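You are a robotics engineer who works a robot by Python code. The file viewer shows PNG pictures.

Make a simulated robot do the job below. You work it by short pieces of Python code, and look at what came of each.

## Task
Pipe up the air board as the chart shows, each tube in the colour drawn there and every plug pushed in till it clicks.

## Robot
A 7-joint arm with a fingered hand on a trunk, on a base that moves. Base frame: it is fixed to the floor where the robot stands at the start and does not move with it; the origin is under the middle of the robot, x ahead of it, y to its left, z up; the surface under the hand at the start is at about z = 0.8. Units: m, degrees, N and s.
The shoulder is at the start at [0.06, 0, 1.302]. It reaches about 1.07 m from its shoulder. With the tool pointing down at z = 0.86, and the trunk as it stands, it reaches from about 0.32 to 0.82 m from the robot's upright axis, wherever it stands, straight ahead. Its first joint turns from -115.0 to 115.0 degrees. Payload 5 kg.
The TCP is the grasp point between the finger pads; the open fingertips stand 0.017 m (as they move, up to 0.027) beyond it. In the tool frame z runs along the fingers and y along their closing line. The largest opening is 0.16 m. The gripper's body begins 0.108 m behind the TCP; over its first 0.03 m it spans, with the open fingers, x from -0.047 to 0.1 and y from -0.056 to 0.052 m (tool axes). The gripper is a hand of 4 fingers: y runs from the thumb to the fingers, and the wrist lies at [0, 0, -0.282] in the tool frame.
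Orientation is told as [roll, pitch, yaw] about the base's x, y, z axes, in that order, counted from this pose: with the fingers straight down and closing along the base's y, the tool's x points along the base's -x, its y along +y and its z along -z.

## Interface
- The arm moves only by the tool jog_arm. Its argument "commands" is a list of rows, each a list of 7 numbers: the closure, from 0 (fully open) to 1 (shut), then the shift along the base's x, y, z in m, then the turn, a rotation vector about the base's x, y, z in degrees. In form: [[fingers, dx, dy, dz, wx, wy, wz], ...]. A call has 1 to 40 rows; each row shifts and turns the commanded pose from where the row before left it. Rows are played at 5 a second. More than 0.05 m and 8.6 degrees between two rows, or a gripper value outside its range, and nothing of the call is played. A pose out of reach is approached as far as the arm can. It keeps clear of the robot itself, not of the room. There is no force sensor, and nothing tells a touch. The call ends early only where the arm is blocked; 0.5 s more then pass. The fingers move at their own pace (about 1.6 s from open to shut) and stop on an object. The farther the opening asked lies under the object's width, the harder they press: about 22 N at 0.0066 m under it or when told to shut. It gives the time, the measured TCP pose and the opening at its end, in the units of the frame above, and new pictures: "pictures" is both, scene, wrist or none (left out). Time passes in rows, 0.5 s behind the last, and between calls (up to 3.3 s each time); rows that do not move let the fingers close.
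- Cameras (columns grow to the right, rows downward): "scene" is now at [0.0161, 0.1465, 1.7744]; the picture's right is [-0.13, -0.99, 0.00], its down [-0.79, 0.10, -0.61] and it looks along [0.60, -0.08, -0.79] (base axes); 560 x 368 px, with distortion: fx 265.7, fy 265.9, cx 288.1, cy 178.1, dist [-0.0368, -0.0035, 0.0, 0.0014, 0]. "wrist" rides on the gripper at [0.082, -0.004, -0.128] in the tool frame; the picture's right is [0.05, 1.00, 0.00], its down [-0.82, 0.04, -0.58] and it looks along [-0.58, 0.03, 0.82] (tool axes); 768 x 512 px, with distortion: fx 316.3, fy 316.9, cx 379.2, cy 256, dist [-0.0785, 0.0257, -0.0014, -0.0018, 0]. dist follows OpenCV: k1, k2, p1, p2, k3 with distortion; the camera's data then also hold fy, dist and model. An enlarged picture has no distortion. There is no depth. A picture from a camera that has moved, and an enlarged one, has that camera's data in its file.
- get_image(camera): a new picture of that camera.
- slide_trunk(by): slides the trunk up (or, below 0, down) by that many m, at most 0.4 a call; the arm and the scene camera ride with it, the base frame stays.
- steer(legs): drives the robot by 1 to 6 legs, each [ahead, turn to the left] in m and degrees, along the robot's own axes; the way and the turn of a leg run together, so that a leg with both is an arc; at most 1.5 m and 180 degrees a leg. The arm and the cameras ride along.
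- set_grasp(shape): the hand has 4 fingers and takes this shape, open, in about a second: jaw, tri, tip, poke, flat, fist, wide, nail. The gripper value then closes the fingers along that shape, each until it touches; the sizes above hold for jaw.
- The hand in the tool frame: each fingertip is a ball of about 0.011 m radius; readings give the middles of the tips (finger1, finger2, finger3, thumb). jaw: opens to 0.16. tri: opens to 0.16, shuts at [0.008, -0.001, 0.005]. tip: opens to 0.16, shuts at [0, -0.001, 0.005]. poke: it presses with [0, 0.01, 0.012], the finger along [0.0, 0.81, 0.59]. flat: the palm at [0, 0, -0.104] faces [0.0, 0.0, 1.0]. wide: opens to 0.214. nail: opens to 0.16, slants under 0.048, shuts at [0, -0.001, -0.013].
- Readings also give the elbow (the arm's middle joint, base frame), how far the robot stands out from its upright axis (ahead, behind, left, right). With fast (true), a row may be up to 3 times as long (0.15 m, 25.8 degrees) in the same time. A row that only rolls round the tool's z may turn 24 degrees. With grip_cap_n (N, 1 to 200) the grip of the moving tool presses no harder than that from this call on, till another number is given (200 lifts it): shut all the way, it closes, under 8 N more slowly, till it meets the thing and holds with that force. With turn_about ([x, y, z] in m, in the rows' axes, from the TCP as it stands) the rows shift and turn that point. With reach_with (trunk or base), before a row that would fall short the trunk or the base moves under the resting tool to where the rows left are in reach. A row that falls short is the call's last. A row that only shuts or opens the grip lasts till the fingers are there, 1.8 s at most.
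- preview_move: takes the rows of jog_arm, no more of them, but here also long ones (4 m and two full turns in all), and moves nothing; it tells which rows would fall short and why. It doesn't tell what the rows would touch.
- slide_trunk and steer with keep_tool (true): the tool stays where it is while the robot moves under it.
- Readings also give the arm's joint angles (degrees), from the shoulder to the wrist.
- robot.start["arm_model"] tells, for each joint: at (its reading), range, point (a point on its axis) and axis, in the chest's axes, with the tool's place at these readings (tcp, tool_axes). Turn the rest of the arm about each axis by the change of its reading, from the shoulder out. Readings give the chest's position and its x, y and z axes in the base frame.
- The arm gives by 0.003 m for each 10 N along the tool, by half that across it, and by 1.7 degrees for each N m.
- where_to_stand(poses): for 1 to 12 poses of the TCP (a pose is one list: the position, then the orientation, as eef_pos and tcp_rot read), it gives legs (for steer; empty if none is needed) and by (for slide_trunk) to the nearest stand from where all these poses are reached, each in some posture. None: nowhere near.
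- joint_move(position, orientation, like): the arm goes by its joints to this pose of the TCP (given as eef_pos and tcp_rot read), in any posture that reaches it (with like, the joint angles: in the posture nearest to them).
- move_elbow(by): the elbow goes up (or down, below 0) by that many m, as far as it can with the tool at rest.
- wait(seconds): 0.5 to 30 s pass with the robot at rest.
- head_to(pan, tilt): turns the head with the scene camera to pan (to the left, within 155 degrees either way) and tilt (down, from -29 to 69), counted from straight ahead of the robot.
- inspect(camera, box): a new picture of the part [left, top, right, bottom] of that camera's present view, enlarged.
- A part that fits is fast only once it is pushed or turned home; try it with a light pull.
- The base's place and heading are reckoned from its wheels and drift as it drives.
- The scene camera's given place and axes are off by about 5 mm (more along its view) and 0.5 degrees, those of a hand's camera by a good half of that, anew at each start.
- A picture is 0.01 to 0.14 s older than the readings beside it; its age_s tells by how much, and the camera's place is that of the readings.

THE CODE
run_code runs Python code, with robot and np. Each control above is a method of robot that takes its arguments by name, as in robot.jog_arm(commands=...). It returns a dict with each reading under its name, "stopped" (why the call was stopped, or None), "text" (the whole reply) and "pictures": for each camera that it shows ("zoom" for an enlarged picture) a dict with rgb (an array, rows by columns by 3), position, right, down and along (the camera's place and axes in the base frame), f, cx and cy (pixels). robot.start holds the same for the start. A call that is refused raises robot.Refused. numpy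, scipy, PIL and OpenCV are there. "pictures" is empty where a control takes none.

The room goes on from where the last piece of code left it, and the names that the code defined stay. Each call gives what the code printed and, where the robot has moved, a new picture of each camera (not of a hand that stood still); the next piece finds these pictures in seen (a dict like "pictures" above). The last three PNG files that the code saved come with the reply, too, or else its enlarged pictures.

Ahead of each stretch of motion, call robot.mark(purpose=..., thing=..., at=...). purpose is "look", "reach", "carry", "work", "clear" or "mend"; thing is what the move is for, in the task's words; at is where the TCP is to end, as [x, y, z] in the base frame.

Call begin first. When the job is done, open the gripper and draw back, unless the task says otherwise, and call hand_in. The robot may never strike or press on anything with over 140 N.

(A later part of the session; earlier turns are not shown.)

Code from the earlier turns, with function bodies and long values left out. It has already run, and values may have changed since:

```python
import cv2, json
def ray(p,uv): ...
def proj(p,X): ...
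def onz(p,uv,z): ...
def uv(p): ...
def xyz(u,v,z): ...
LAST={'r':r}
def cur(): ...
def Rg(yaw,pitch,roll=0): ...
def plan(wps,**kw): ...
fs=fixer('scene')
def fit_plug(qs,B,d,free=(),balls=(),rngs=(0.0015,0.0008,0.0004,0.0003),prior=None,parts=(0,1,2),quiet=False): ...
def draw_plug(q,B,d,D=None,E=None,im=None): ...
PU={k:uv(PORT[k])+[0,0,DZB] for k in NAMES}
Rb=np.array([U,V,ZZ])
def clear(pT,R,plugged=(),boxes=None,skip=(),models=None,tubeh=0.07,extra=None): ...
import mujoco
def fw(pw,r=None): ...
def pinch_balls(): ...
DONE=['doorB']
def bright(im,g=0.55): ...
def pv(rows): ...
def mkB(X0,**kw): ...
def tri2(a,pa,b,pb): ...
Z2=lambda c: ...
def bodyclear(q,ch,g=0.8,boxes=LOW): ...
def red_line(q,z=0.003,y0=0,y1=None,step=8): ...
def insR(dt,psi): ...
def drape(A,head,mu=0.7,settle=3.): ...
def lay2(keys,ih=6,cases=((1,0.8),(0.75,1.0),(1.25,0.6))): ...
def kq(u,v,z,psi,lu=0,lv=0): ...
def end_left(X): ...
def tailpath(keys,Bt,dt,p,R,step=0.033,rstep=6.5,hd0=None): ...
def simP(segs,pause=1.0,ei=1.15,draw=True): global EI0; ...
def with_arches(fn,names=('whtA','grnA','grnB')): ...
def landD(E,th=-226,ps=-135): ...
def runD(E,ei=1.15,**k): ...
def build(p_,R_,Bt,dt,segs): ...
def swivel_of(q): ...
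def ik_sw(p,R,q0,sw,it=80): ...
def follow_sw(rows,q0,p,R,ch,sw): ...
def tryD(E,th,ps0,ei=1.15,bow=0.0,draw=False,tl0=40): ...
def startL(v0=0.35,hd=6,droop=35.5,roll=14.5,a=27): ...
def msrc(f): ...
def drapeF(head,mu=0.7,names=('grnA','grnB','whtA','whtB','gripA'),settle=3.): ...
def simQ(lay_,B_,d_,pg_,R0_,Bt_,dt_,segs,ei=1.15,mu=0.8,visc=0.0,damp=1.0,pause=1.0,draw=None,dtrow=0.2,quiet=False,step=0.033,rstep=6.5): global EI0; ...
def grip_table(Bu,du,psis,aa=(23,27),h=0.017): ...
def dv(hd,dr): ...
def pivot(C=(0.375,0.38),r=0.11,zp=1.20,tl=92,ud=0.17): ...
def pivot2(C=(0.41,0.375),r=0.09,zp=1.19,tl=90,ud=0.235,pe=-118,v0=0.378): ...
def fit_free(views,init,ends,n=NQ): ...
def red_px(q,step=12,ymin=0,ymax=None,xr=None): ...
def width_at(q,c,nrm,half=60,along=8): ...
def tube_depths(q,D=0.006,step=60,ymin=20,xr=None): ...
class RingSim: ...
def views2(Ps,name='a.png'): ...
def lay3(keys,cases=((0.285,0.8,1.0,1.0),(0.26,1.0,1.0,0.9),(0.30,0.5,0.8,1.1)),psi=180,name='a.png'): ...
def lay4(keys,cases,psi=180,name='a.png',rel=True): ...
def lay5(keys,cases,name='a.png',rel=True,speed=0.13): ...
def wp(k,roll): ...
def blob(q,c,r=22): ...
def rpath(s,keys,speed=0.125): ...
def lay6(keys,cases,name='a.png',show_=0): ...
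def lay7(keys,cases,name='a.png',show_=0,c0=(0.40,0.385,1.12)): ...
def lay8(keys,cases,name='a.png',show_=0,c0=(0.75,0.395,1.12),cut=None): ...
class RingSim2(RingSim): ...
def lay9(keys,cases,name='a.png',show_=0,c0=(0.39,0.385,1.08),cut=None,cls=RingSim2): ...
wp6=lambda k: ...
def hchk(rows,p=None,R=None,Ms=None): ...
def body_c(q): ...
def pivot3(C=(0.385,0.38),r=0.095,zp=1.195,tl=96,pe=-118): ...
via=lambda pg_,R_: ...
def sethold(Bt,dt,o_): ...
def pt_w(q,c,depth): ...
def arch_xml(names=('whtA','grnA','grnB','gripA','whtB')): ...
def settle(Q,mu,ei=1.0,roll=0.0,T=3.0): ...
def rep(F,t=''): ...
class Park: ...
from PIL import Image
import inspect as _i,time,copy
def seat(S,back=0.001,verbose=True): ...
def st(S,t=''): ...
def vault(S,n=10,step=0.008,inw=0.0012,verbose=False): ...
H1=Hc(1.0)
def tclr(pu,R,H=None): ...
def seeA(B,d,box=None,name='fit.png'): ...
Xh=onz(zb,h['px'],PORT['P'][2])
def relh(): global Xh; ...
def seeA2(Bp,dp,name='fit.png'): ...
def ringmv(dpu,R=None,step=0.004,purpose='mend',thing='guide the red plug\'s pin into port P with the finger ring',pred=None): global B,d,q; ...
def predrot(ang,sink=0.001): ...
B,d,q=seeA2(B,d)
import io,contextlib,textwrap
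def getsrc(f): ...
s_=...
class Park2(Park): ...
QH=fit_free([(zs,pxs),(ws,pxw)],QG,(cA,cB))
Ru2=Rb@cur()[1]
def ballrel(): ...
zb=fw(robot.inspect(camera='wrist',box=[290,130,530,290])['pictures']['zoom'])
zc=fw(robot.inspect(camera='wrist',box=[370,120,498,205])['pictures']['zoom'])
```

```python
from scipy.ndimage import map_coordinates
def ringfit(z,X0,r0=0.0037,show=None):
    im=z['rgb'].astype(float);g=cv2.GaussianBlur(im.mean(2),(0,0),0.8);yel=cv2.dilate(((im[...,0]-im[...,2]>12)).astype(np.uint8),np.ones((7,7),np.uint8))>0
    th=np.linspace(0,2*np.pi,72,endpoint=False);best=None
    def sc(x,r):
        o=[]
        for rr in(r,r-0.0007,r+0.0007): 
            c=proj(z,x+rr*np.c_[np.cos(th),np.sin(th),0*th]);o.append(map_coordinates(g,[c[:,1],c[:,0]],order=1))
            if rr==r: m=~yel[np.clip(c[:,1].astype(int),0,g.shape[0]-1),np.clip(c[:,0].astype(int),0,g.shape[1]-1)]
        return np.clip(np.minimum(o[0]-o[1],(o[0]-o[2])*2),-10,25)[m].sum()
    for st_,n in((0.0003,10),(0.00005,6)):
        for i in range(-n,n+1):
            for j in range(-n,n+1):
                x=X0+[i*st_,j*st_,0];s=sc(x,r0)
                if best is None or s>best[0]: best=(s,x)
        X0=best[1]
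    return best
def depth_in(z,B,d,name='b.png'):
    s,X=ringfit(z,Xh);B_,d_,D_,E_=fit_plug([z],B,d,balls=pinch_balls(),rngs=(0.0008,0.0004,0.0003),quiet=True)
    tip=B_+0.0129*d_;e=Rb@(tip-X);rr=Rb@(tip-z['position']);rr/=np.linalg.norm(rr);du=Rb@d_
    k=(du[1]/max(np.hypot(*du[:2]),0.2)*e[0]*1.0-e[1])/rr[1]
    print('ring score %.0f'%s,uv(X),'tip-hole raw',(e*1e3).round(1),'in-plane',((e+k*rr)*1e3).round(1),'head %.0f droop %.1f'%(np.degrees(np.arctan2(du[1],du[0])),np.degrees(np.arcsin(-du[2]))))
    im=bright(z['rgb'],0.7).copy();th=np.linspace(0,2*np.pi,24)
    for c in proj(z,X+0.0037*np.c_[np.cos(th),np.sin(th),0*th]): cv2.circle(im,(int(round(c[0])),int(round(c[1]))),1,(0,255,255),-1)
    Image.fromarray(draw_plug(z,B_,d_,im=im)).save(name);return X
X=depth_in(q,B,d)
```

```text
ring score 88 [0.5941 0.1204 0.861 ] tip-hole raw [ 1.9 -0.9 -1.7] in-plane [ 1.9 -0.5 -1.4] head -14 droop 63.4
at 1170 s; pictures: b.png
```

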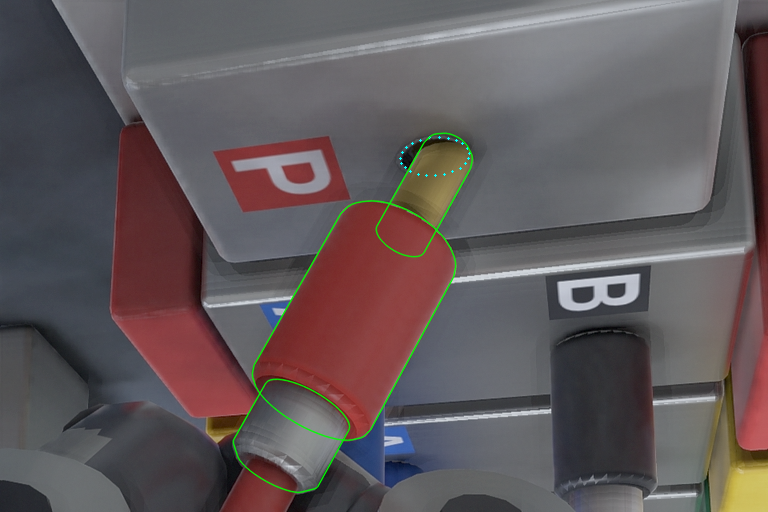

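```python
ws=fw(robot.get_image(camera='wrist')['pictures']['wrist']);zs=fs(robot.inspect(camera='scene',box=[215,165,365,265])['pictures']['zoom']);p,R=cur()
def onx(px,x):
    o,r_=ray(ws,np.array(px,float));o=R.T@(o-p);r_=R.T@r_;return o+r_*(x-o[0])/r_[0]
for nm,px in(('th dist',(324,237)),('th dist edge',(291,240)),('th mid',(226,283)),('th mid edge',(178,297)),('f dist',(440,239)),('f mid',(510,300))):
    print(nm,[(onx(px,x)*1e3).round(1).tolist() for x in(0.008,0.011,0.014)])
print({k:(v*1e3).round(0).tolist() for k,v in H1.items() if k in('thumb','f2','th')},list(H1))
Image.fromarray(zs['rgb']).resize((1120,746)).save('b.png')
z2=fs(robot.inspect(camera='scene',box=[285,170,345,215])['pictures']['zoom']);Image.fromarray(bright(z2['rgb'],0.7)).resize((1000,750)).save('c.png')
Image.fromarray(bright(ws['rgb'],0.6)).resize((1152,768)).save('a.png')
```

```text
th dist [[8.0, -22.6, -11.3], [11.0, -21.7, -16.0], [14.0, -20.9, -20.7]]
th dist edge [[8.0, -35.8, -14.7], [11.0, -34.4, -19.2], [14.0, -33.0, -23.8]]
th mid [[8.0, -51.8, -43.1], [11.0, -49.8, -46.5], [14.0, -47.7, -49.9]]
th mid edge [[8.0, -64.7, -51.0], [11.0, -62.1, -54.1], [14.0, -59.5, -57.2]]
f dist [[8.0, 27.3, -9.0], [11.0, 26.0, -13.8], [14.0, 24.8, -18.6]]
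f mid [[8.0, 45.9, -46.4], [11.0, 43.9, -49.7], [14.0, 41.9, -52.9]]
{'thumb': [[0.0, -17.0, 4.0, 12.0], [0.0, -22.0, -4.0, 12.0], [0.0, -26.0, -12.0, 12.0], [0.0, -31.0, -20.0, 12.0], [0.0, -31.0, -20.0, 12.0], [0.0, -39.0, -31.0, 12.0], [0.0, -47.0, -43.0, 13.0], [0.0, -55.0, -54.0, 13.0], [0.0, -55.0, -54.0, 13.0], [0.0, -48.0, -71.0, 14.0], [0.0, -42.0, -88.0, 14.0], [0.0, -35.0, -105.0, 15.0], [-10.0, -22.0, -20.0, 4.0], [-10.0, -27.0, -12.0, 4.0], [-10.0, -35.0, -12.0, 4.0], [-10.0, -40.0, -20.0, 4.0], [-10.0, -35.0, -28.0, 4.0], [-10.0, -26.0, -28.0, 4.0], [10.0, -22.0, -20.0, 4.0], [10.0, -27.0, -12.0, 4.0], [10.0, -35.0, -12.0, 4.0], [10.0, -40.0, -20.0, 4.0], [10.0, -35.0, -28.0, 4.0], [10.0, -26.0, -28.0, 4.0], [-12.0, -44.0, -54.0, 4.0], [-12.0, -49.0, -44.0, 4.0], [-12.0, -61.0, -44.0, 4.0], [-12.0, -66.0, -54.0, 4.0], [-12.0, -61.0, -64.0, 4.0], [-12.0, -49.0, -64.0, 4.0], [12.0, -44.0, -54.0, 4.0], [12.0, -49.0, -44.0, 4.0], [12.0, -61.0, -44.0, 4.0], [12.0, -66.0, -54.0, 4.0], [12.0, -61.0, -64.0, 4.0], [12.0, -49.0, -64.0, 4.0]], 'f2': [[0.0, 15.0, 6.0, 10.0], [0.0, 21.0, -2.0, 10.0], [0.0, 26.0, -9.0, 10.0], [0.0, 32.0, -17.0, 10.0], [0.0, 32.0, -17.0, 10.0], [0.0, 37.0, -30.0, 11.0], [0.0, 42.0, -43.0, 11.0], [0.0, 47.0, -56.0, 12.0], [0.0, 47.0, -56.0, 12.0], [0.0, 43.0, -72.0, 12.0], [0.0, 39.0, -89.0, 13.0], [0.0, 35.0, -105.0, 13.0], [-10.0, 39.0, -17.0, 4.0], [-10.0, 36.0, -11.0, 4.0], [-10.0, 28.0, -11.0, 4.0], [-10.0, 25.0, -17.0, 4.0], [-10.0, 28.0, -23.0, 4.0], [-10.0, 36.0, -23.0, 4.0], [10.0, 39.0, -17.0, 4.0], [10.0, 36.0, -11.0, 4.0], [10.0, 28.0, -11.0, 4.0], [10.0, 25.0, -17.0, 4.0], [10.0, 28.0, -23.0, 4.0], [10.0, 36.0, -23.0, 4.0], [-12.0, 57.0, -56.0, 4.0], [-12.0, 52.0, -48.0, 4.0], [-12.0, 42.0, -48.0, 4.0], [-12.0, 37.0, -56.0, 4.0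], [-12.0, 42.0, -64.0, 4.0], [-12.0, 52.0, -64.0, 4.0], [12.0, 57.0, -56.0, 4.0], [12.0, 52.0, -48.0, 4.0], [12.0, 42.0, -48.0, 4.0], [12.0, 37.0, -56.0, 4.0], [12.0, 42.0, -64.0, 4.0], [12.0, 52.0, -64.0, 4.0]]} ['thumb', 'f2', 'f1', 'f3', 'palm', 'cam']
at 1173 s; pictures: b.png, c.png, a.png
```

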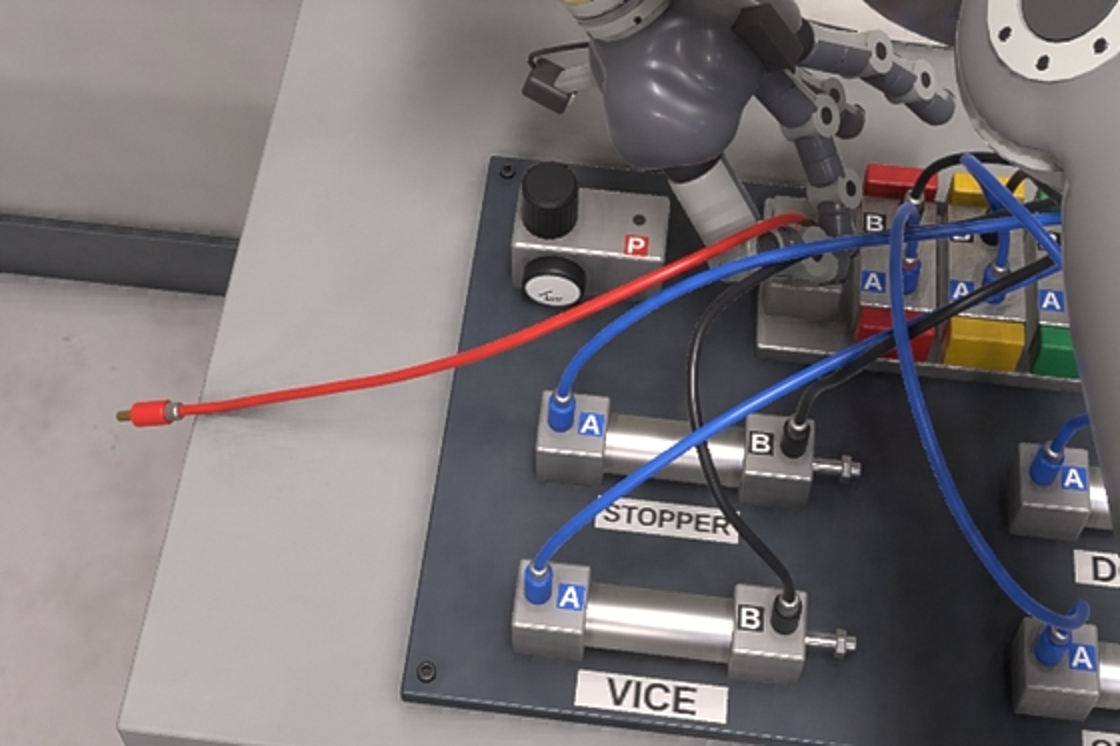

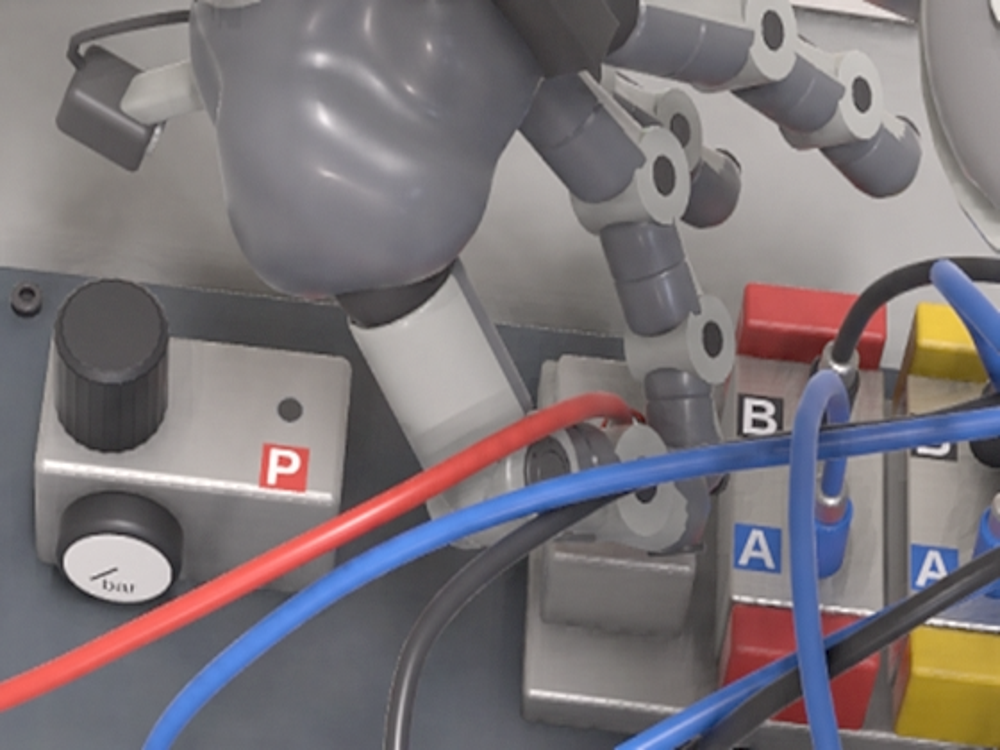

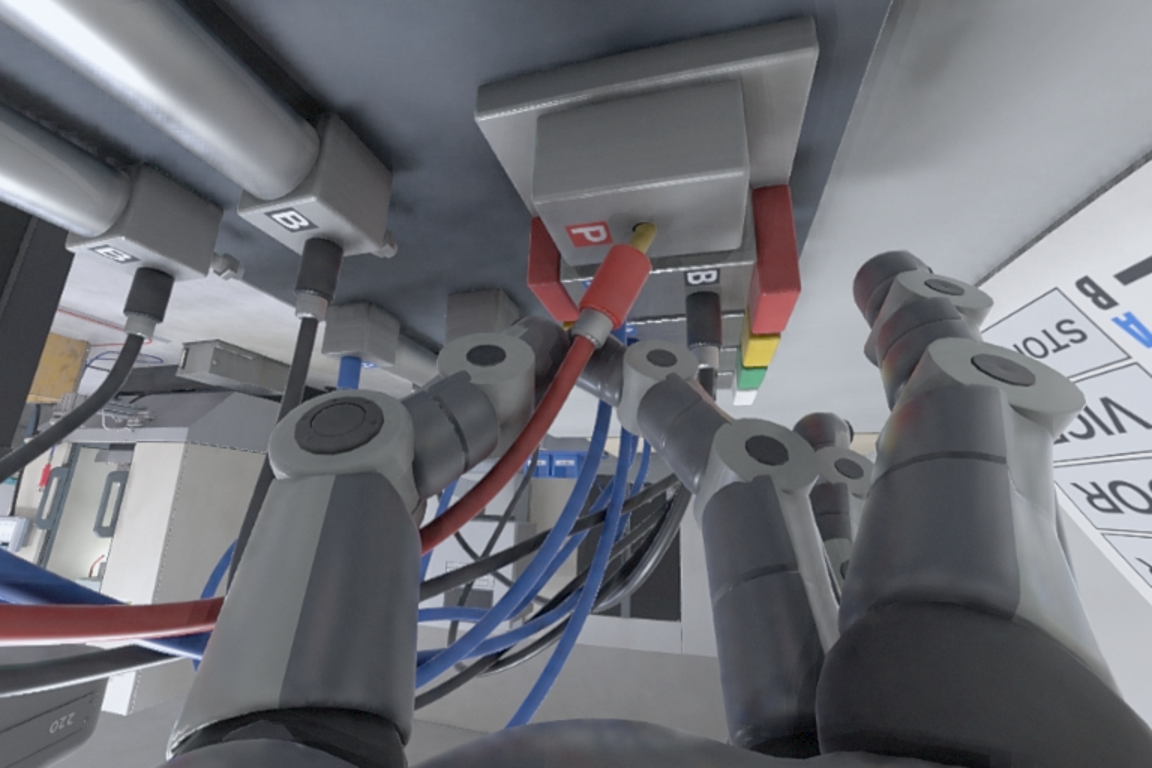

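```python
s2=s_.replace("""(([-0.002,-0.010,0.004],[-0.002,-0.025,-0.02],[-0.002,-0.05,-0.054],[-0.002,-0.035,-0.105]),([-0.002,0.007,0.006],[-0.002,0.022,-0.016],[-0.002,0.045,-0.05],[-0.002,0.035,-0.105]))""","""(([-0.001,-0.0097,0.0036],[-0.001,-0.0213,-0.018],[-0.001,-0.048,-0.049],[-0.001,-0.035,-0.105]),([-0.001,0.0065,0.0068],[-0.001,0.027,-0.014],[-0.001,0.045,-0.05],[-0.001,0.035,-0.105]))""")
s2=s2.replace("""for r,z in((0.0029,0.03),(0.0029,0.0429-ch),(0.0029-ch,0.0429))""","""for r,z in(((0.0029,0.03),(0.0029,0.0429-ch),(0.0029-ch,0.0429)) if ch else [(0.0029,0.03)]+[(0.0029*np.cos(a),0.04+0.0029*np.sin(a)) for a in np.linspace(0,1.45,7)])""")
s2=s2.replace("""pl=lambda sg:'<geom""","""pl=lambda sg:'<geom type="cylinder" fromto="0 0 0 0 0 %f" size="0.005" mass="1e-5" %s/>'%(sg*0.008,G)+'<geom""")
ns={};exec(s2,globals(),ns);Park2.__init__=ns['__init__']
def replay(**kw):
    o=np.array([-0.002,0,0]);S=Park2(QH+o+[0,0,0.001],np.array([0.5503,0.1175,0.9039])+o,Ru2,**kw)
    for pu in([0.547,0.1175,0.8996],[0.5582,0.1184,0.898],[0.5681,0.1136,0.8999]):
        S.go(np.array(pu)+o,Ru2,0.7);S.rest(0.5);P,_=st(S)
    return S,P
imw=ws['rgb'].copy()
for kw,c in((dict(mur=0.9,mu=0.3,ch=0.0016),(0,255,0)),(dict(mur=0.9,mu=0.4,ch=0),(255,255,0)),(dict(mur=0.6,mu=0.5,ch=0.0016),(0,255,255))):
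    print(kw);S,P=replay(**kw);W=np.array([xyz(*(x+[0.002,0,0])) for x in P]);cv2.polylines(imw,[proj(ws,W[:9]).astype(np.int32)],False,c,1)
Image.fromarray(imw).save('a.png')
```

```text
{'mur': 0.9, 'mu': 0.3, 'ch': 0.0016}
 ring [0.545 0.118 0.9  ] hold 0.016 tip [ 0.7 -0.3 -0.7] head -16 droop 53 other [0.476 0.48  0.77 ]
 ring [0.556 0.118 0.898] hold 0.009 tip [ 1.5 -0.8 -3.2] head -29 droop 61 other [0.474 0.483 0.768]
 ring [0.566 0.114 0.9  ] hold 0.007 tip [ 1.2 -0.4 -4.4] head -19 droop 69 other [0.47  0.485 0.769]
{'mur': 0.9, 'mu': 0.4, 'ch': 0}
 ring [0.545 0.118 0.9  ] hold 0.016 tip [ 1.1 -0.6 -1.2] head -16 droop 53 other [0.478 0.479 0.771]
 ring [0.556 0.118 0.898] hold 0.009 tip [ 1.8 -0.9 -3.8] head -29 droop 61 other [0.477 0.482 0.769]
 ring [0.566 0.114 0.9  ] hold 0.007 tip [ 1.5 -0.6 -5.1] head -19 droop 69 other [0.473 0.484 0.77 ]
{'mur': 0.6, 'mu': 0.5, 'ch': 0.0016}
 ring [0.545 0.118 0.9  ] hold 0.016 tip [ 0.8 -0.8 -0.8] head -16 droop 52 other [0.479 0.478 0.772]
 ring [0.556 0.118 0.898] hold 0.009 tip [ 1.6 -0.8 -3. ] head -27 droop 59 other [0.478 0.482 0.769]
 ring [0.566 0.114 0.9  ] hold 0.006 tip [ 1.4 -0.4 -3.5] head -14 droop 64 other [0.474 0.483 0.767]
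at 1173 s; pictures: a.png
```

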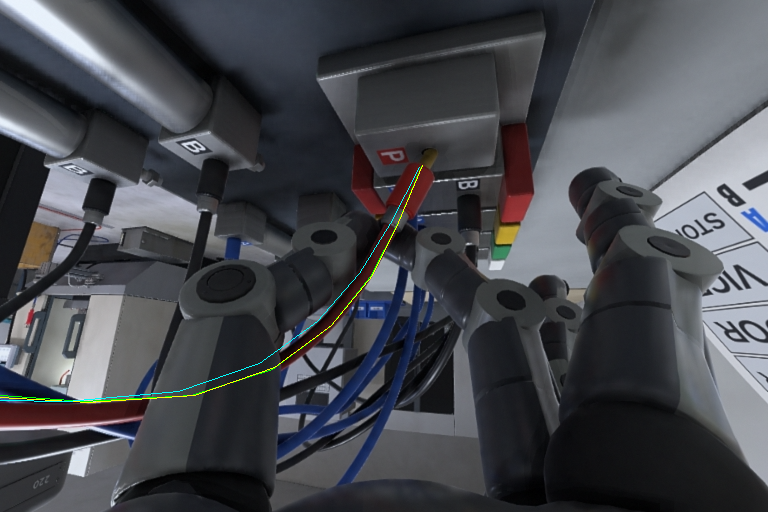

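```python
t0=time.time()
for kw in(dict(mur=0.9,mu=0.4,ch=0.0016,rh=0.00305),dict(mur=0.9,mu=0.4,ch=0,rh=0.00305),dict(mur=0.9,mu=0.8,ch=0.0016,rh=0.0032),dict(mur=0.7,mu=0.6,ch=0,rh=0.0032),dict(mur=0.6,mu=0.4,ch=0.0016,rh=0.0031,ei=1.25)):
    print(kw);S,P=replay(**kw)
    for i in range(3): S.mv([0.009,-0.003,-0.002]);st(S,'  next')
print(time.time()-t0)
```

```text
{'mur': 0.9, 'mu': 0.4, 'ch': 0.0016, 'rh': 0.00305}
 ring [0.545 0.118 0.9  ] hold 0.015 tip [ 0.7 -0.5 -0.1] head -16 droop 52 other [0.478 0.479 0.77 ]
 ring [0.556 0.118 0.898] hold 0.008 tip [ 1.3 -0.7 -1.9] head -28 droop 59 other [0.476 0.483 0.767]
 ring [0.566 0.114 0.9  ] hold 0.005 tip [ 1.2 -0.3 -2.2] head -15 droop 64 other [0.472 0.485 0.766]
  next ring [0.575 0.111 0.898] hold 0.0 tip [ 0.8 -0.2 -2.5] head -14 droop 71 other [0.471 0.486 0.763]
  next ring [0.584 0.108 0.896] hold 0.0 tip [ 0.5 -0.1 -3.7] head -18 droop 81 other [0.469 0.487 0.763]
  next ring [0.593 0.105 0.894] hold 0.0 tip [-0.  -0.3 -7.1] head -113 droop 87 other [0.468 0.488 0.767]
{'mur': 0.9, 'mu': 0.4, 'ch': 0, 'rh': 0.00305}
 ring [0.545 0.118 0.9  ] hold 0.016 tip [ 1.2 -0.6 -0.8] head -16 droop 53 other [0.478 0.479 0.771]
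 ring [0.556 0.118 0.898] hold 0.008 tip [ 1.5 -0.8 -2.3] head -29 droop 59 other [0.476 0.483 0.768]
 ring [0.566 0.114 0.9  ] hold 0.006 tip [ 1.3 -0.4 -2.9] head -17 droop 66 other [0.472 0.485 0.767]
  next ring [0.575 0.111 0.898] hold 0.0 tip [ 1.1 -0.3 -3.3] head -13 droop 71 other [0.472 0.486 0.764]
  next ring [0.584 0.108 0.896] hold 0.0 tip [ 0.6 -0.3 -4.7] head -19 droop 81 other [0.47  0.487 0.764]
  next ring [0.593 0.105 0.894] hold 0.0 tip [-0.  -0.3 -7.7] head -112 droop 87 other [0.469 0.487 0.768]
{'mur': 0.9, 'mu': 0.8, 'ch': 0.0016, 'rh': 0.0032}
 ring [0.545 0.118 0.9  ] hold 0.014 tip [-0.3 -2.1  0.7] head -19 droop 51 other [0.481 0.476 0.772]
 ring [0.556 0.118 0.898] hold 0.008 tip [ 1.5 -0.8 -2.4] head -26 droop 58 other [0.481 0.479 0.771]
 ring [0.566 0.114 0.9  ] hold 0.005 tip [ 1.4 -0.5 -1.9] head -15 droop 64 other [0.477 0.481 0.768]
  next ring [0.575 0.111 0.898] hold 0.0 tip [ 1.1 -0.4 -1.9] head -16 droop 71 other [0.474 0.484 0.765]
  next ring [0.584 0.108 0.896] hold 0.0 tip [ 1.2 -0.7 -1.2] head -28 droop 78 other [0.471 0.485 0.764]
  next ring [0.593 0.105 0.894] hold 0.0 tip [ 1.7 -1.  -0.2] head -78 droop 80 other [0.469 0.486 0.765]
{'mur': 0.7, 'mu': 0.6, 'ch': 0, 'rh': 0.0032}
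 ring [0.545 0.118 0.9  ] hold 0.016 tip [ 1.1 -0.8 -0.9] head -16 droop 52 other [0.48  0.477 0.773]
 ring [0.556 0.118 0.898] hold 0.009 tip [ 1.7 -0.8 -2.7] head -27 droop 58 other [0.479 0.481 0.769]
 ring [0.566 0.114 0.9  ] hold 0.006 tip [ 1.5 -0.5 -3.3] head -14 droop 64 other [0.475 0.482 0.768]
  next ring [0.575 0.111 0.898] hold 0.001 tip [ 1.2 -0.4 -4.3] head -14 droop 72 other [0.474 0.484 0.766]
  next ring [0.584 0.108 0.896] hold 0.0 tip [ 0.7 -0.4 -6.3] head -22 droop 81 other [0.472 0.486 0.766]
  next ring [0.593 0.105 0.894] hold 0.0 tip [ 0.  -0.5 -8.3] head -109 droop 87 other [0.47  0.487 0.768]
{'mur': 0.6, 'mu': 0.4, 'ch': 0.0016, 'rh': 0.0031, 'ei': 1.25}
 ring [0.545 0.118 0.9  ] hold 0.015 tip [ 0.9 -0.6 -0.4] head -16 droop 52 other [0.479 0.477 0.773]
 ring [0.556 0.118 0.898] hold 0.008 tip [ 1.5 -0.7 -2.1] head -26 droop 58 other [0.476 0.482 0.769]
 ring [0.566 0.114 0.9  ] hold 0.005 tip [ 1.4 -0.4 -1.9] head -14 droop 64 other [0.472 0.483 0.768]
  next ring [0.575 0.111 0.898] hold 0.0 tip [ 1.1 -0.4 -1.8] head -16 droop 71 other [0.47  0.486 0.765]
  next ring [0.584 0.108 0.896] hold 0.0 tip [ 1.3 -0.6 -0.9] head -28 droop 78 other [0.467 0.486 0.764]
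  next ring [0.593 0.105 0.894] hold 0.0 tip [22.5 -8.   6.7] head -25 droop 61 other [0.464 0.486 0.764]
30.26582098007202
at 1173 s; pictures: none, as the robot has not moved
```

```python
import os;print(os.cpu_count())
VAR=(dict(mur=0.6,mu=0.4,ch=0.0016,rh=0.0031,ei=1.25),dict(mur=0.9,mu=0.8,ch=0.0016,rh=0.0032),dict(mur=0.7,mu=0.5,ch=0,rh=0.00305,ei=1.1))
with contextlib.redirect_stdout(io.StringIO()): SS=[replay(**kw)[0] for kw in VAR]
for S in SS: S.d0=copy.copy(S.d);st(S)
def runpath(S,W,verbose=False,T=0.45):
    S.d=copy.copy(S.d0);o=np.array([-0.002,0,0]);zz=[]
    for w in W:
        S.go(np.array(w[:3])+o,Rb@Rg(w[3]+18,-w[4],w[5] if len(w)>5 else 0),T);S.rest(0.1)
        e=S.tip()-PU['P'];zz.append(e[2] if np.hypot(*e[:2])<0.004 else 0.004)
        if verbose: st(S,'  ')
    return np.array(zz)*1e3
t0=time.time()
cands={'down':[(0.574,0.112,0.892,252,40),(0.581,0.110,0.886,252,40),(0.589,0.108,0.882,252,40),(0.597,0.106,0.879,252,40)],
'v+':[(0.575,0.117,0.903,252,40),(0.583,0.116,0.900,252,40),(0.591,0.113,0.897,252,40),(0.597,0.110,0.893,252,40)],
'lean':[(0.576,0.114,0.901,244,46),(0.584,0.112,0.899,236,52),(0.590,0.109,0.896,232,52),(0.595,0.106,0.892,232,52)],
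'yaw+':[(0.576,0.113,0.900,260,36),(0.584,0.111,0.898,268,32),(0.591,0.108,0.895,268,32),(0.597,0.106,0.892,268,32)]}
for k,W in cands.items():
    print(k,[runpath(S,W).round(1).tolist() for S in SS])
print(time.time()-t0)
```

```text
2
 ring [0.566 0.114 0.9  ] hold 0.005 tip [ 1.4 -0.4 -1.9] head -14 droop 64 other [0.472 0.483 0.768]
 ring [0.566 0.114 0.9  ] hold 0.005 tip [ 1.4 -0.5 -1.9] head -15 droop 64 other [0.477 0.481 0.768]
 ring [0.566 0.114 0.9  ] hold 0.006 tip [ 1.4 -0.4 -2.6] head -14 droop 64 other [0.474 0.483 0.768]
down [[-2.4, -1.8, 4.0, 4.0], [-2.8, -3.2, -3.8, -3.8], [-2.8, -3.1, -3.6, -3.4]]
v+ [[-1.4, -3.1, -3.8, -3.7], [-1.3, -1.0, 0.1, 4.0], [-2.3, -3.5, -4.3, -4.1]]
lean [[-1.2, 4.0, 4.0, 4.0], [-1.1, 0.1, 4.0, 4.0], [-3.2, -3.6, -3.6, -3.4]]
yaw+ [[-2.4, -2.8, -4.5, -6.6], [-2.8, -3.2, -5.8, -9.1], [-3.0, -3.3, -5.1, -7.4]]
30.424020767211914
at 1173 s; pictures: none, as the robot has not moved
```

```python
t0=time.time()
cands={'A':[(0.576,0.113,0.899,263,35),(0.584,0.111,0.896,274,30),(0.591,0.108,0.893,276,29),(0.597,0.107,0.889,276,29)],
'B':[(0.574,0.114,0.898,264,33),(0.582,0.113,0.896,272,27),(0.589,0.112,0.894,274,25),(0.594,0.110,0.890,274,25)],
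'C':[(0.576,0.112,0.898,264,40),(0.584,0.109,0.895,276,38),(0.591,0.106,0.892,280,36),(0.596,0.104,0.888,280,36)],
'D':[(0.576,0.113,0.898,260,36),(0.584,0.111,0.895,268,32),(0.591,0.108,0.892,268,32),(0.596,0.107,0.888,268,32)]}
for k,W in cands.items():
    o=[]
    for S in SS:
        z=runpath(S,W);P=S.pts();dn=(P[0]-P[1])/0.03;o.append((z.round(1).tolist(),int(np.degrees(np.arctan2(dn[1],dn[0]))),int(np.degrees(np.arcsin(-dn[2])))))
    print(k,o);print('   ',[(int(1e3*clear(np.array(w[:3]),Rg(w[3]+18,-w[4]),DONE,models=[H1])[0]),tclr(w[:3],Rg(w[3]+18,-w[4]))) for w in W])
print(time.time()-t0)
rows=plan([(xyz(*w[:3]),Rg(w[3]+18,-w[4]),1) for w in cands['A']],step=0.004,rstep=4);pv(rows)
```

```text
A [([-2.3, -2.4, -3.7, -5.7], -47, 84), ([-2.8, 4.0, 4.0, 4.0], 34, 57), ([-2.8, -2.8, -4.2, -6.7], -50, 85)]
    [(23, 2), (20, 0), (17, 0), (13, 5)]
B [([0.3, 4.0, 4.0, 4.0], 32, 54), ([-0.1, 4.0, 4.0, 4.0], 35, 57), ([-1.2, 4.0, 4.0, 4.0], 33, 55)]
    [(22, 1), (20, -1), (18, 0), (14, 2)]
C [([-2.4, -0.4, 4.0, 4.0], 26, 56), ([-2.9, -3.2, -4.9, -7.3], 20, 83), ([-2.9, -1.5, 4.0, 4.0], 27, 60)]
    [(23, 6), (19, 3), (15, 3), (12, 7)]
D [([-2.3, -2.7, -4.0, -5.9], -72, 83), ([-3.0, -3.2, -5.0, -7.5], -81, 85), ([-2.9, -3.2, -4.5, -6.2], -73, 83)]
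    [(22, 5), (19, 2), (16, 6), (12, 11)]
37.47277498245239
11 every row is in reach
at 1175 s; pictures: scene, wrist
```

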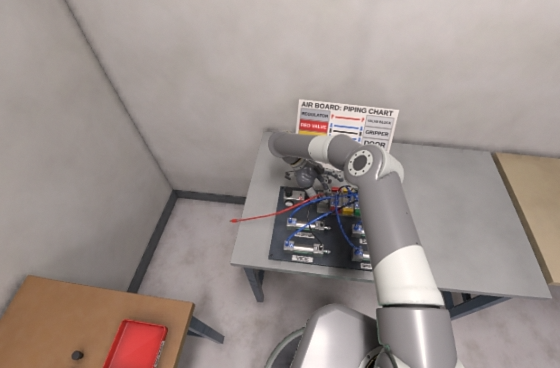

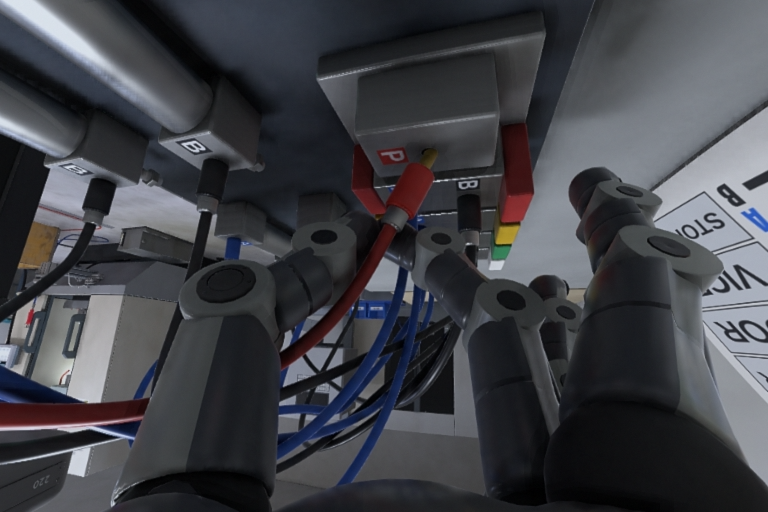

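```python
def simball(S):
    P=S.pts();dn=(P[0]-P[1])/0.03;hp=S.d.body('h').xpos;hR=S.d.body('h').xmat.reshape(3,3);o=[]
    for b in([-0.001,0.0065,0.0068],[-0.001,-0.0097,0.0036]):
        e=hp+hR@b-P[0];a=-e@dn;o.append('ax %.1f rad %.1f'%(a*1e3,np.linalg.norm(e+a*dn)*1e3))
    f=np.zeros(6);cs=[]
    for i in range(S.d.ncon):
        c=S.d.contact[i];b1,b2=S.m.geom_bodyid[c.geom1],S.m.geom_bodyid[c.geom2];h=S.m.body('h').id
        if h in(b1,b2): mujoco.mj_contactForce(S.m,S.d,i,f);cs.append(((hR.T@(c.pos-hp)*1e3).round().astype(int).tolist(),round(f[0],2)))
    print('     ',o,cs)
S=SS[0];S.d=copy.copy(S.d0);simball(S)
for w in cands['D']:
    S.go(np.array(w[:3])+[-0.002,0,0],Rb@Rg(w[3]+18,-w[4]),0.45);S.rest(0.1);st(S);simball(S)
```

```text
['ax 27.9 rad 18.4', 'ax 37.2 rad 20.5'] [([8, 7, -4], np.float64(0.0)), ([8, 7, -4], np.float64(0.0)), ([8, 7, -4], np.float64(0.0)), ([8, 7, -4], np.float64(0.0)), ([8, 7, -4], np.float64(0.0)), ([-4, -12, -25], np.float64(0.04)), ([-4, -12, -25], np.float64(0.04)), ([-12, -47, -62], np.float64(0.21))]
 ring [0.574 0.113 0.898] hold 0.0 tip [ 1.  -0.4 -2.3] head -26 droop 66 other [0.471 0.482 0.776]
      ['ax 21.2 rad 19.0', 'ax 30.1 rad 20.6'] [([9, 6, 0], np.float64(0.46)), ([0, -12, -24], np.float64(0.09)), ([0, -12, -24], np.float64(0.09)), ([-12, -48, -63], np.float64(0.39))]
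 ring [0.582 0.111 0.895] hold 0.0 tip [ 0.8 -0.3 -2.7] head -24 droop 71 other [0.469 0.474 0.784]
      ['ax 16.3 rad 18.5', 'ax 24.0 rad 18.9'] [([9, 4, 3], np.float64(0.33)), ([9, 4, 3], np.float64(0.33)), ([9, 4, 3], np.float64(0.33)), ([1, -12, -24], np.float64(0.19)), ([1, -12, -24], np.float64(0.19)), ([-12, -43, -63], np.float64(0.22)), ([-12, -48, -68], np.float64(0.35))]
 ring [0.589 0.108 0.892] hold 0.0 tip [ 0.5 -0.2 -4. ] head -30 droop 81 other [0.468 0.475 0.786]
      ['ax 14.8 rad 20.3', 'ax 19.9 rad 19.2'] [([8, -6, -4], np.float64(0.78)), ([-12, -43, -67], np.float64(0.29)), ([-12, -47, -71], np.float64(0.21))]
 ring [0.594 0.107 0.888] hold 0.0 tip [ 0.2 -0.4 -5.9] head -73 droop 83 other [0.468 0.475 0.786]
      ['ax 12.4 rad 22.4', 'ax 15.9 rad 19.8'] [([8, -8, -8], np.float64(1.21)), ([-12, -41, -71], np.float64(0.13)), ([-12, -46, -75], np.float64(0.4))]
at 1175 s; pictures: none, as the robot has not moved
```

```python
def ringto(w,ang=4,sink=0.0007):
    global Xh
    p,R0=cur();ringmv(np.array(w[:3])-uv(p),R=Rg(w[3]+18,-w[4]),step=0.003,pred=predrot(ang,sink));Xh=depth_in(q,B,d,name='fit.png');ballrel()
ringto((0.576,0.1125,0.898,260,36),3)
```

```text
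clear (np.float64(0.022945898033750342), 'f2', 'Pblk') 5
t 1176.8 stop None uvz [0.5762 0.1111 0.8965] rot [0.3, -36.2, -82.1] open 0.0 q [-17.1, 79.8, 46.3, 67.1, 139.6, -108.3, -77.8] chest [-0.0769, 0.0002, 1.2846]
sc 105 B [0.591  0.1203 0.87  ] head -14 droop 68 tip-P mm [ 3.8 -1.1 -2.9] ring [0.5762 0.1111 0.8965]
tip-hole [ 2.  -1.7 -2.9] debiased [ 2.1  0.9 -1.3]
ring score 90 [0.5937 0.1214 0.861 ] tip-hole raw [ 1.9 -2.3 -2.9] in-plane [ 2.  -0.5 -1.6] head -14 droop 68.0
ball [0.5807 0.1046 0.8922] axial 22.9 radial 17.9 [ -2.  -17.8   0.9]
ball [0.566  0.109  0.8948] axial 31.0 radial 20.1 [-13.7 -14.1  -4. ]
at 1178 s; pictures: scene, wrist, fit.png
```

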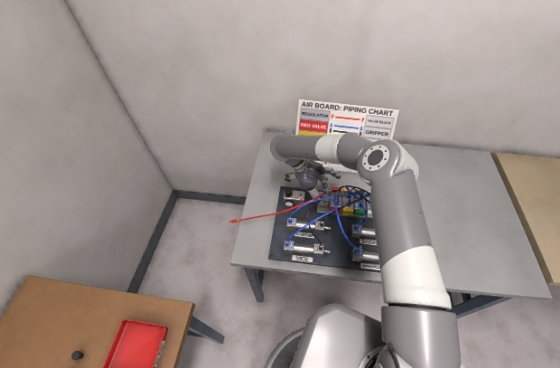

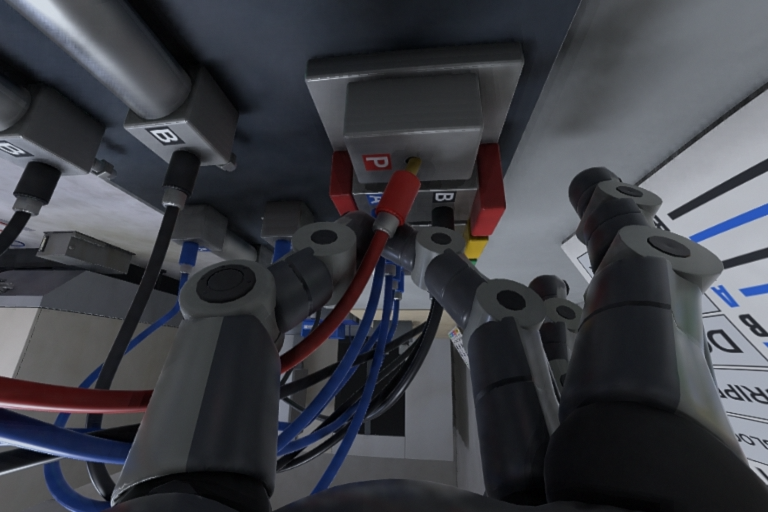

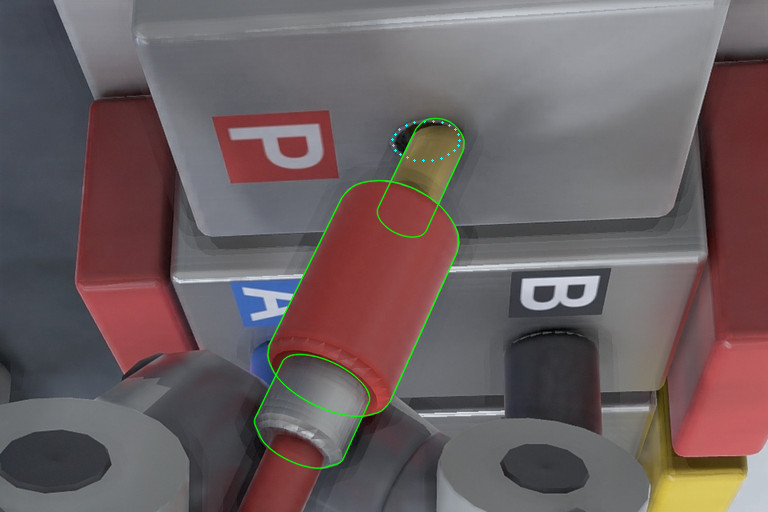

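```python
ws=fw(robot.get_image(camera='wrist')['pictures']['wrist']);zs=fs(robot.inspect(camera='scene',box=[215,165,365,265])['pictures']['zoom'])
def col_px(q,xs,yr):
    im=q['rgb'].astype(float);sat=np.clip(im[...,0]-0.5*(im[...,1]+im[...,2]),0,None);o=[]
    for x in xs:
        y0,y1=yr(x);c=sat[y0:y1,x]
        if c.max()<35: continue
        m=c>0.5*c.max();o.append((x,y0+(np.arange(len(c))*m).sum()/m.sum()))
    return o
k_=zs['rgb'].shape[1]/1120
pxs=col_px(zs,[int(x*k_) for x in range(210,800,50)],lambda x:(int((np.interp(x/k_,[200,500,800],[405,335,215])-28)*k_),int((np.interp(x/k_,[200,500,800],[405,335,215])+28)*k_)))
pxw=col_px(ws,[5,50,100,140],lambda x:(360,430))+col_px(ws,[290,310,330,350,365],lambda x:(255,380))
tipu=PU['P']+[0.002,-0.0005,-0.0016];du=Rb@d;o3=PU['P']-uv(Xh);cA=tipu-0.0429*du
QI=fit_free([(zs,pxs),(ws,pxw)],QH,(cA-o3,uv(onz(zs,np.array(pxs[0]),0.803))+[0,0.02,-0.018]));print(QI.round(3),o3)
pu3=uv(cur()[0]);Ru3=Rb@cur()[1];im=zs['rgb'].copy();cv2.polylines(im,[proj(zs,np.array([xyz(*x) for x in QI])).astype(np.int32)],False,(0,255,0),1);Image.fromarray(im).resize((1120,746)).save('b.png')
s3=s2.replace("ch=0.0016):","ch=0.0016,mup=0.6,du=None):").replace("""size="0.0115" %s/>'%(F(a_),F(b_),H)""","""size="%f" %s/>'%(F(a_),F(b_),0.012 if a_[1]<0 else 0.0103,H)""")
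s3=s3.replace("""mesh="pin%d" mass="1e-5" %s/>'%(sg*0.008,sg*0.03,MP0,G,sg+1,G)""","""mesh="pin%d" mass="1e-5" priority="1" friction="%f 0.001 0.0001" %s/>'%(sg*0.008,sg*0.03,MP0,G,sg+1,mup,G)""")
s3=s3.replace("""t0=(Q[1]-Q[0])/np.linalg.norm(Q[1]-Q[0]);""","""t0=(Q[1]-Q[0])/np.linalg.norm(Q[1]-Q[0]) if du is None else -du;""")
s3=s3.replace("""s.rest(1.0);s.m.opt.viscosity=0.02;s.rest(0.5)""","""s.d.eq_active[1]=1;s.rest(1.0);s.d.eq_active[1]=0;s.m.opt.viscosity=0.02;s.rest(0.5)""").replace("""<weld body1="m" body2="h" solref="0.005 1"/>""","""<weld body1="m" body2="h" solref="0.005 1"/><connect body1="r" anchor="0 0 -0.04" solref="0.005 1"/>""")
ns={};exec(s3,globals(),ns);Park2.__init__=ns['__init__']
QI2=QI+o3*[1,1,0];QI2[0]=cA
for kw in(dict(mur=0.7,mup=0.4),dict(mur=0.7,mup=0.7),dict(mur=0.9,mup=1.0)):
    S=Park2(QI2,pu3+o3,Ru3,mu=0.35,ch=0,rh=0.0036,ei=1.15,du=du,**kw);st(S,str(kw));simball(S)
```

```text
fit cost 5.1
[[0.579 0.124 0.901]
 [0.57  0.123 0.925]
 [0.555 0.129 0.945]
 [0.538 0.142 0.959]
 [0.52  0.16  0.964]
 [0.506 0.181 0.962]
 [0.497 0.203 0.953]
 [0.49  0.225 0.941]
 [0.487 0.246 0.927]
 [0.485 0.266 0.912]
 [0.484 0.287 0.897]
 [0.485 0.308 0.883]
 [0.486 0.33  0.869]
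 [0.487 0.352 0.855]
 [0.488 0.373 0.842]
 [0.489 0.395 0.829]
 [0.49  0.417 0.815]
 [0.49  0.438 0.801]
 [0.489 0.459 0.787]] [-0.0019 -0.0012  0.    ]
{'mur': 0.7, 'mup': 0.4} ring [0.574 0.11  0.896] hold 0.0 tip [ 2.   0.  -1.6] head -8 droop 67 other [0.491 0.482 0.775]
      ['ax 21.3 rad 18.2', 'ax 29.8 rad 19.8'] [([8, 7, -1], np.float64(0.25)), ([-2, -10, -23], np.float64(0.14)), ([-12, -48, -67], np.float64(0.25))]
{'mur': 0.7, 'mup': 0.7} ring [0.574 0.11  0.896] hold 0.0 tip [ 2.1 -0.2 -1.5] head -9 droop 67 other [0.491 0.482 0.775]
      ['ax 21.1 rad 18.2', 'ax 29.7 rad 19.8'] [([8, 7, -1], np.float64(0.32)), ([-2, -10, -23], np.float64(0.15)), ([-12, -48, -67], np.float64(0.25))]
{'mur': 0.9, 'mup': 1.0} ring [0.574 0.11  0.896] hold 0.0 tip [ 2.1 -0.3 -1.5] head -9 droop 67 other [0.491 0.482 0.775]
      ['ax 21.1 rad 18.2', 'ax 29.8 rad 19.8'] [([8, 7, -1], np.float64(0.41)), ([-2, -10, -22], np.float64(0.16)), ([-12, -48, -67], np.float64(0.23))]
at 1180 s; pictures: b.png
```

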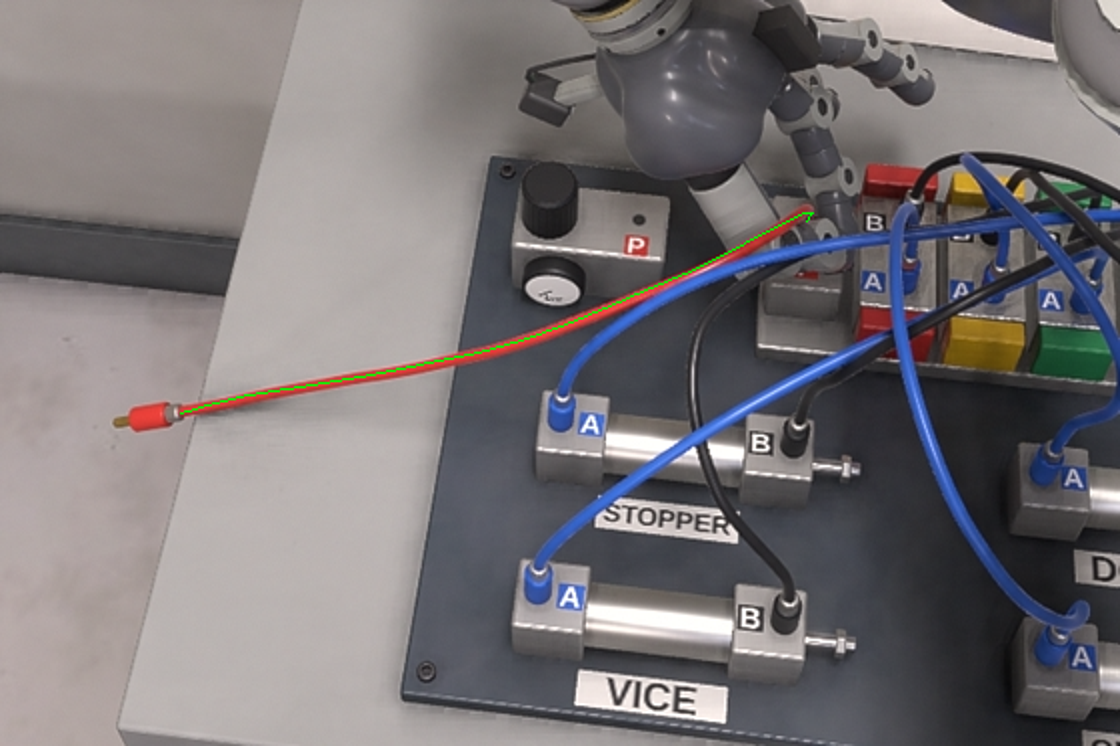

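```python
VAR=(dict(mur=0.7,mup=0.45,ch=0.0016,rh=0.00365),dict(mur=0.7,mup=0.7,ch=0,rh=0.0036),dict(mur=0.9,mup=1.0,ch=0,rh=0.0036))
SS=[Park2(QI2,pu3+o3,Ru3,mu=0.35,ei=1.15,du=du,**kw) for kw in VAR]
for S in SS: S.d0=copy.copy(S.d);st(S)
def runpath(S,W,verbose=False,T=0.4,keep=False):
    S.d=copy.copy(S.d0);zz=[]
    for w in W:
        S.go(np.array(w[:3])+o3,Rb@Rg(w[3]+18,-w[4],w[5] if len(w)>5 else 0),T)
        e=S.tip()-PU['P'];zz.append(e[2] if np.hypot(*e[:2])<0.004 else 0.004)
        if verbose: st(S,'  ');simball(S)
    if keep: S.d0=copy.copy(S.d)
    return np.array(zz)*1e3
w0=np.r_[pu3,260,36];t0=time.time();res=[]
for dv_ in([0,0,-6,0,0],[0,0,-12,0,0],[0,2,-6,0,0],[3,0,-6,0,0],[3,2,-4,0,0],[-3,0,-6,0,0],[0,-3,-6,0,0],[0,0,-4,8,0],[3,-2,-4,8,0],[0,0,-4,0,-6],[3,-2,-6,0,-6],[0,0,-4,0,8],[4,2,-4,-8,0],[6,0,-3,0,0],[6,-2,-6,6,-3],[6,3,-1,0,6],[0,4,-2,0,0],[-3,2,-3,0,0]):
    w=w0+np.array(dv_)*[1e-3,1e-3,1e-3,1,1];print(dv_,[runpath(S,[w]).round(1)[0] for S in SS])
print(time.time()-t0)
```

```text
ring [0.574 0.11  0.896] hold 0.0 tip [ 2.   0.  -1.5] head -8 droop 67 other [0.491 0.482 0.775]
 ring [0.574 0.11  0.896] hold 0.0 tip [ 2.1 -0.2 -1.5] head -9 droop 67 other [0.491 0.482 0.775]
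 ring [0.574 0.11  0.896] hold 0.0 tip [ 2.1 -0.3 -1.5] head -9 droop 67 other [0.491 0.482 0.775]
[0, 0, -6, 0, 0] [np.float64(-5.1), np.float64(-5.6), np.float64(-5.0)]
[0, 0, -12, 0, 0] [np.float64(-4.9), np.float64(-5.5), np.float64(-5.3)]
[0, 2, -6, 0, 0] [np.float64(-4.9), np.float64(-5.0), np.float64(-4.7)]
[3, 0, -6, 0, 0] [np.float64(-5.7), np.float64(-6.2), np.float64(-1.6)]
[3, 2, -4, 0, 0] [np.float64(-5.2), np.float64(-5.5), np.float64(-1.5)]
[-3, 0, -6, 0, 0] [np.float64(-4.7), np.float64(-4.8), np.float64(-4.7)]
[0, -3, -6, 0, 0] [np.float64(-5.3), np.float64(-5.5), np.float64(-1.5)]
[0, 0, -4, 8, 0] [np.float64(-3.5), np.float64(-3.3), np.float64(-1.8)]
[3, -2, -4, 8, 0] [np.float64(-4.6), np.float64(-4.0), np.float64(-1.5)]
[0, 0, -4, 0, -6] [np.float64(-4.2), np.float64(-3.2), np.float64(-1.6)]
[3, -2, -6, 0, -6] [np.float64(-5.8), np.float64(-5.7), np.float64(-1.7)]
[0, 0, -4, 0, 8] [np.float64(-5.3), np.float64(-4.2), np.float64(-1.2)]
[4, 2, -4, -8, 0] [np.float64(-6.6), np.float64(-5.3), np.float64(-2.1)]
[6, 0, -3, 0, 0] [np.float64(-5.5), np.float64(-4.7), np.float64(-1.2)]
[6, -2, -6, 6, -3] [np.float64(-6.4), np.float64(-5.2), np.float64(-1.4)]
[6, 3, -1, 0, 6] [np.float64(-4.7), np.float64(-0.9), np.float64(-1.0)]
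[0, 4, -2, 0, 0] [np.float64(-3.8), np.float64(-3.1), np.float64(-1.7)]
[-3, 2, -3, 0, 0] [np.float64(-3.6), np.float64(-3.3), np.float64(-2.7)]
25.57900333404541
at 1180 s; pictures: none, as the robot has not moved
```

```python
ringto((pu3[0]-0.0005,pu3[1]+0.001,pu3[2]-0.0065,260,36),-1,0.002)
```

```text
clear (np.float64(0.014945898033750337), 'f2', 'Pblk') 11
t 1181.2 stop None uvz [0.5752 0.1118 0.8902] rot [-0.5, -36.0, -81.6] open 0.0 q [-17.1, 80.5, 46.4, 66.5, 139.6, -108.1, -78.4] chest [-0.0769, 0.0003, 1.2846]
sc 90 B [0.59   0.1216 0.87  ] head -16 droop 64 tip-P mm [ 3.5 -0.2 -2.5] ring [0.5752 0.1118 0.8902]
tip-hole [ 1.6 -1.4 -2.5] debiased [ 1.8  1.2 -1. ]
ring score 0 [0.5937 0.1183 0.861 ] tip-hole raw [ 1.7  1.7 -2.5] in-plane [ 1.7 -0.5 -4. ] head -16 droop 64.4
ball [0.5796 0.1054 0.8858] axial 16.6 radial 18.5 [ -3.5 -18.2   0.8]
ball [0.565  0.1097 0.8886] axial 25.7 radial 21.2 [-14.3 -14.9  -4.6]
at 1182 s; pictures: scene, wrist, fit.png
```

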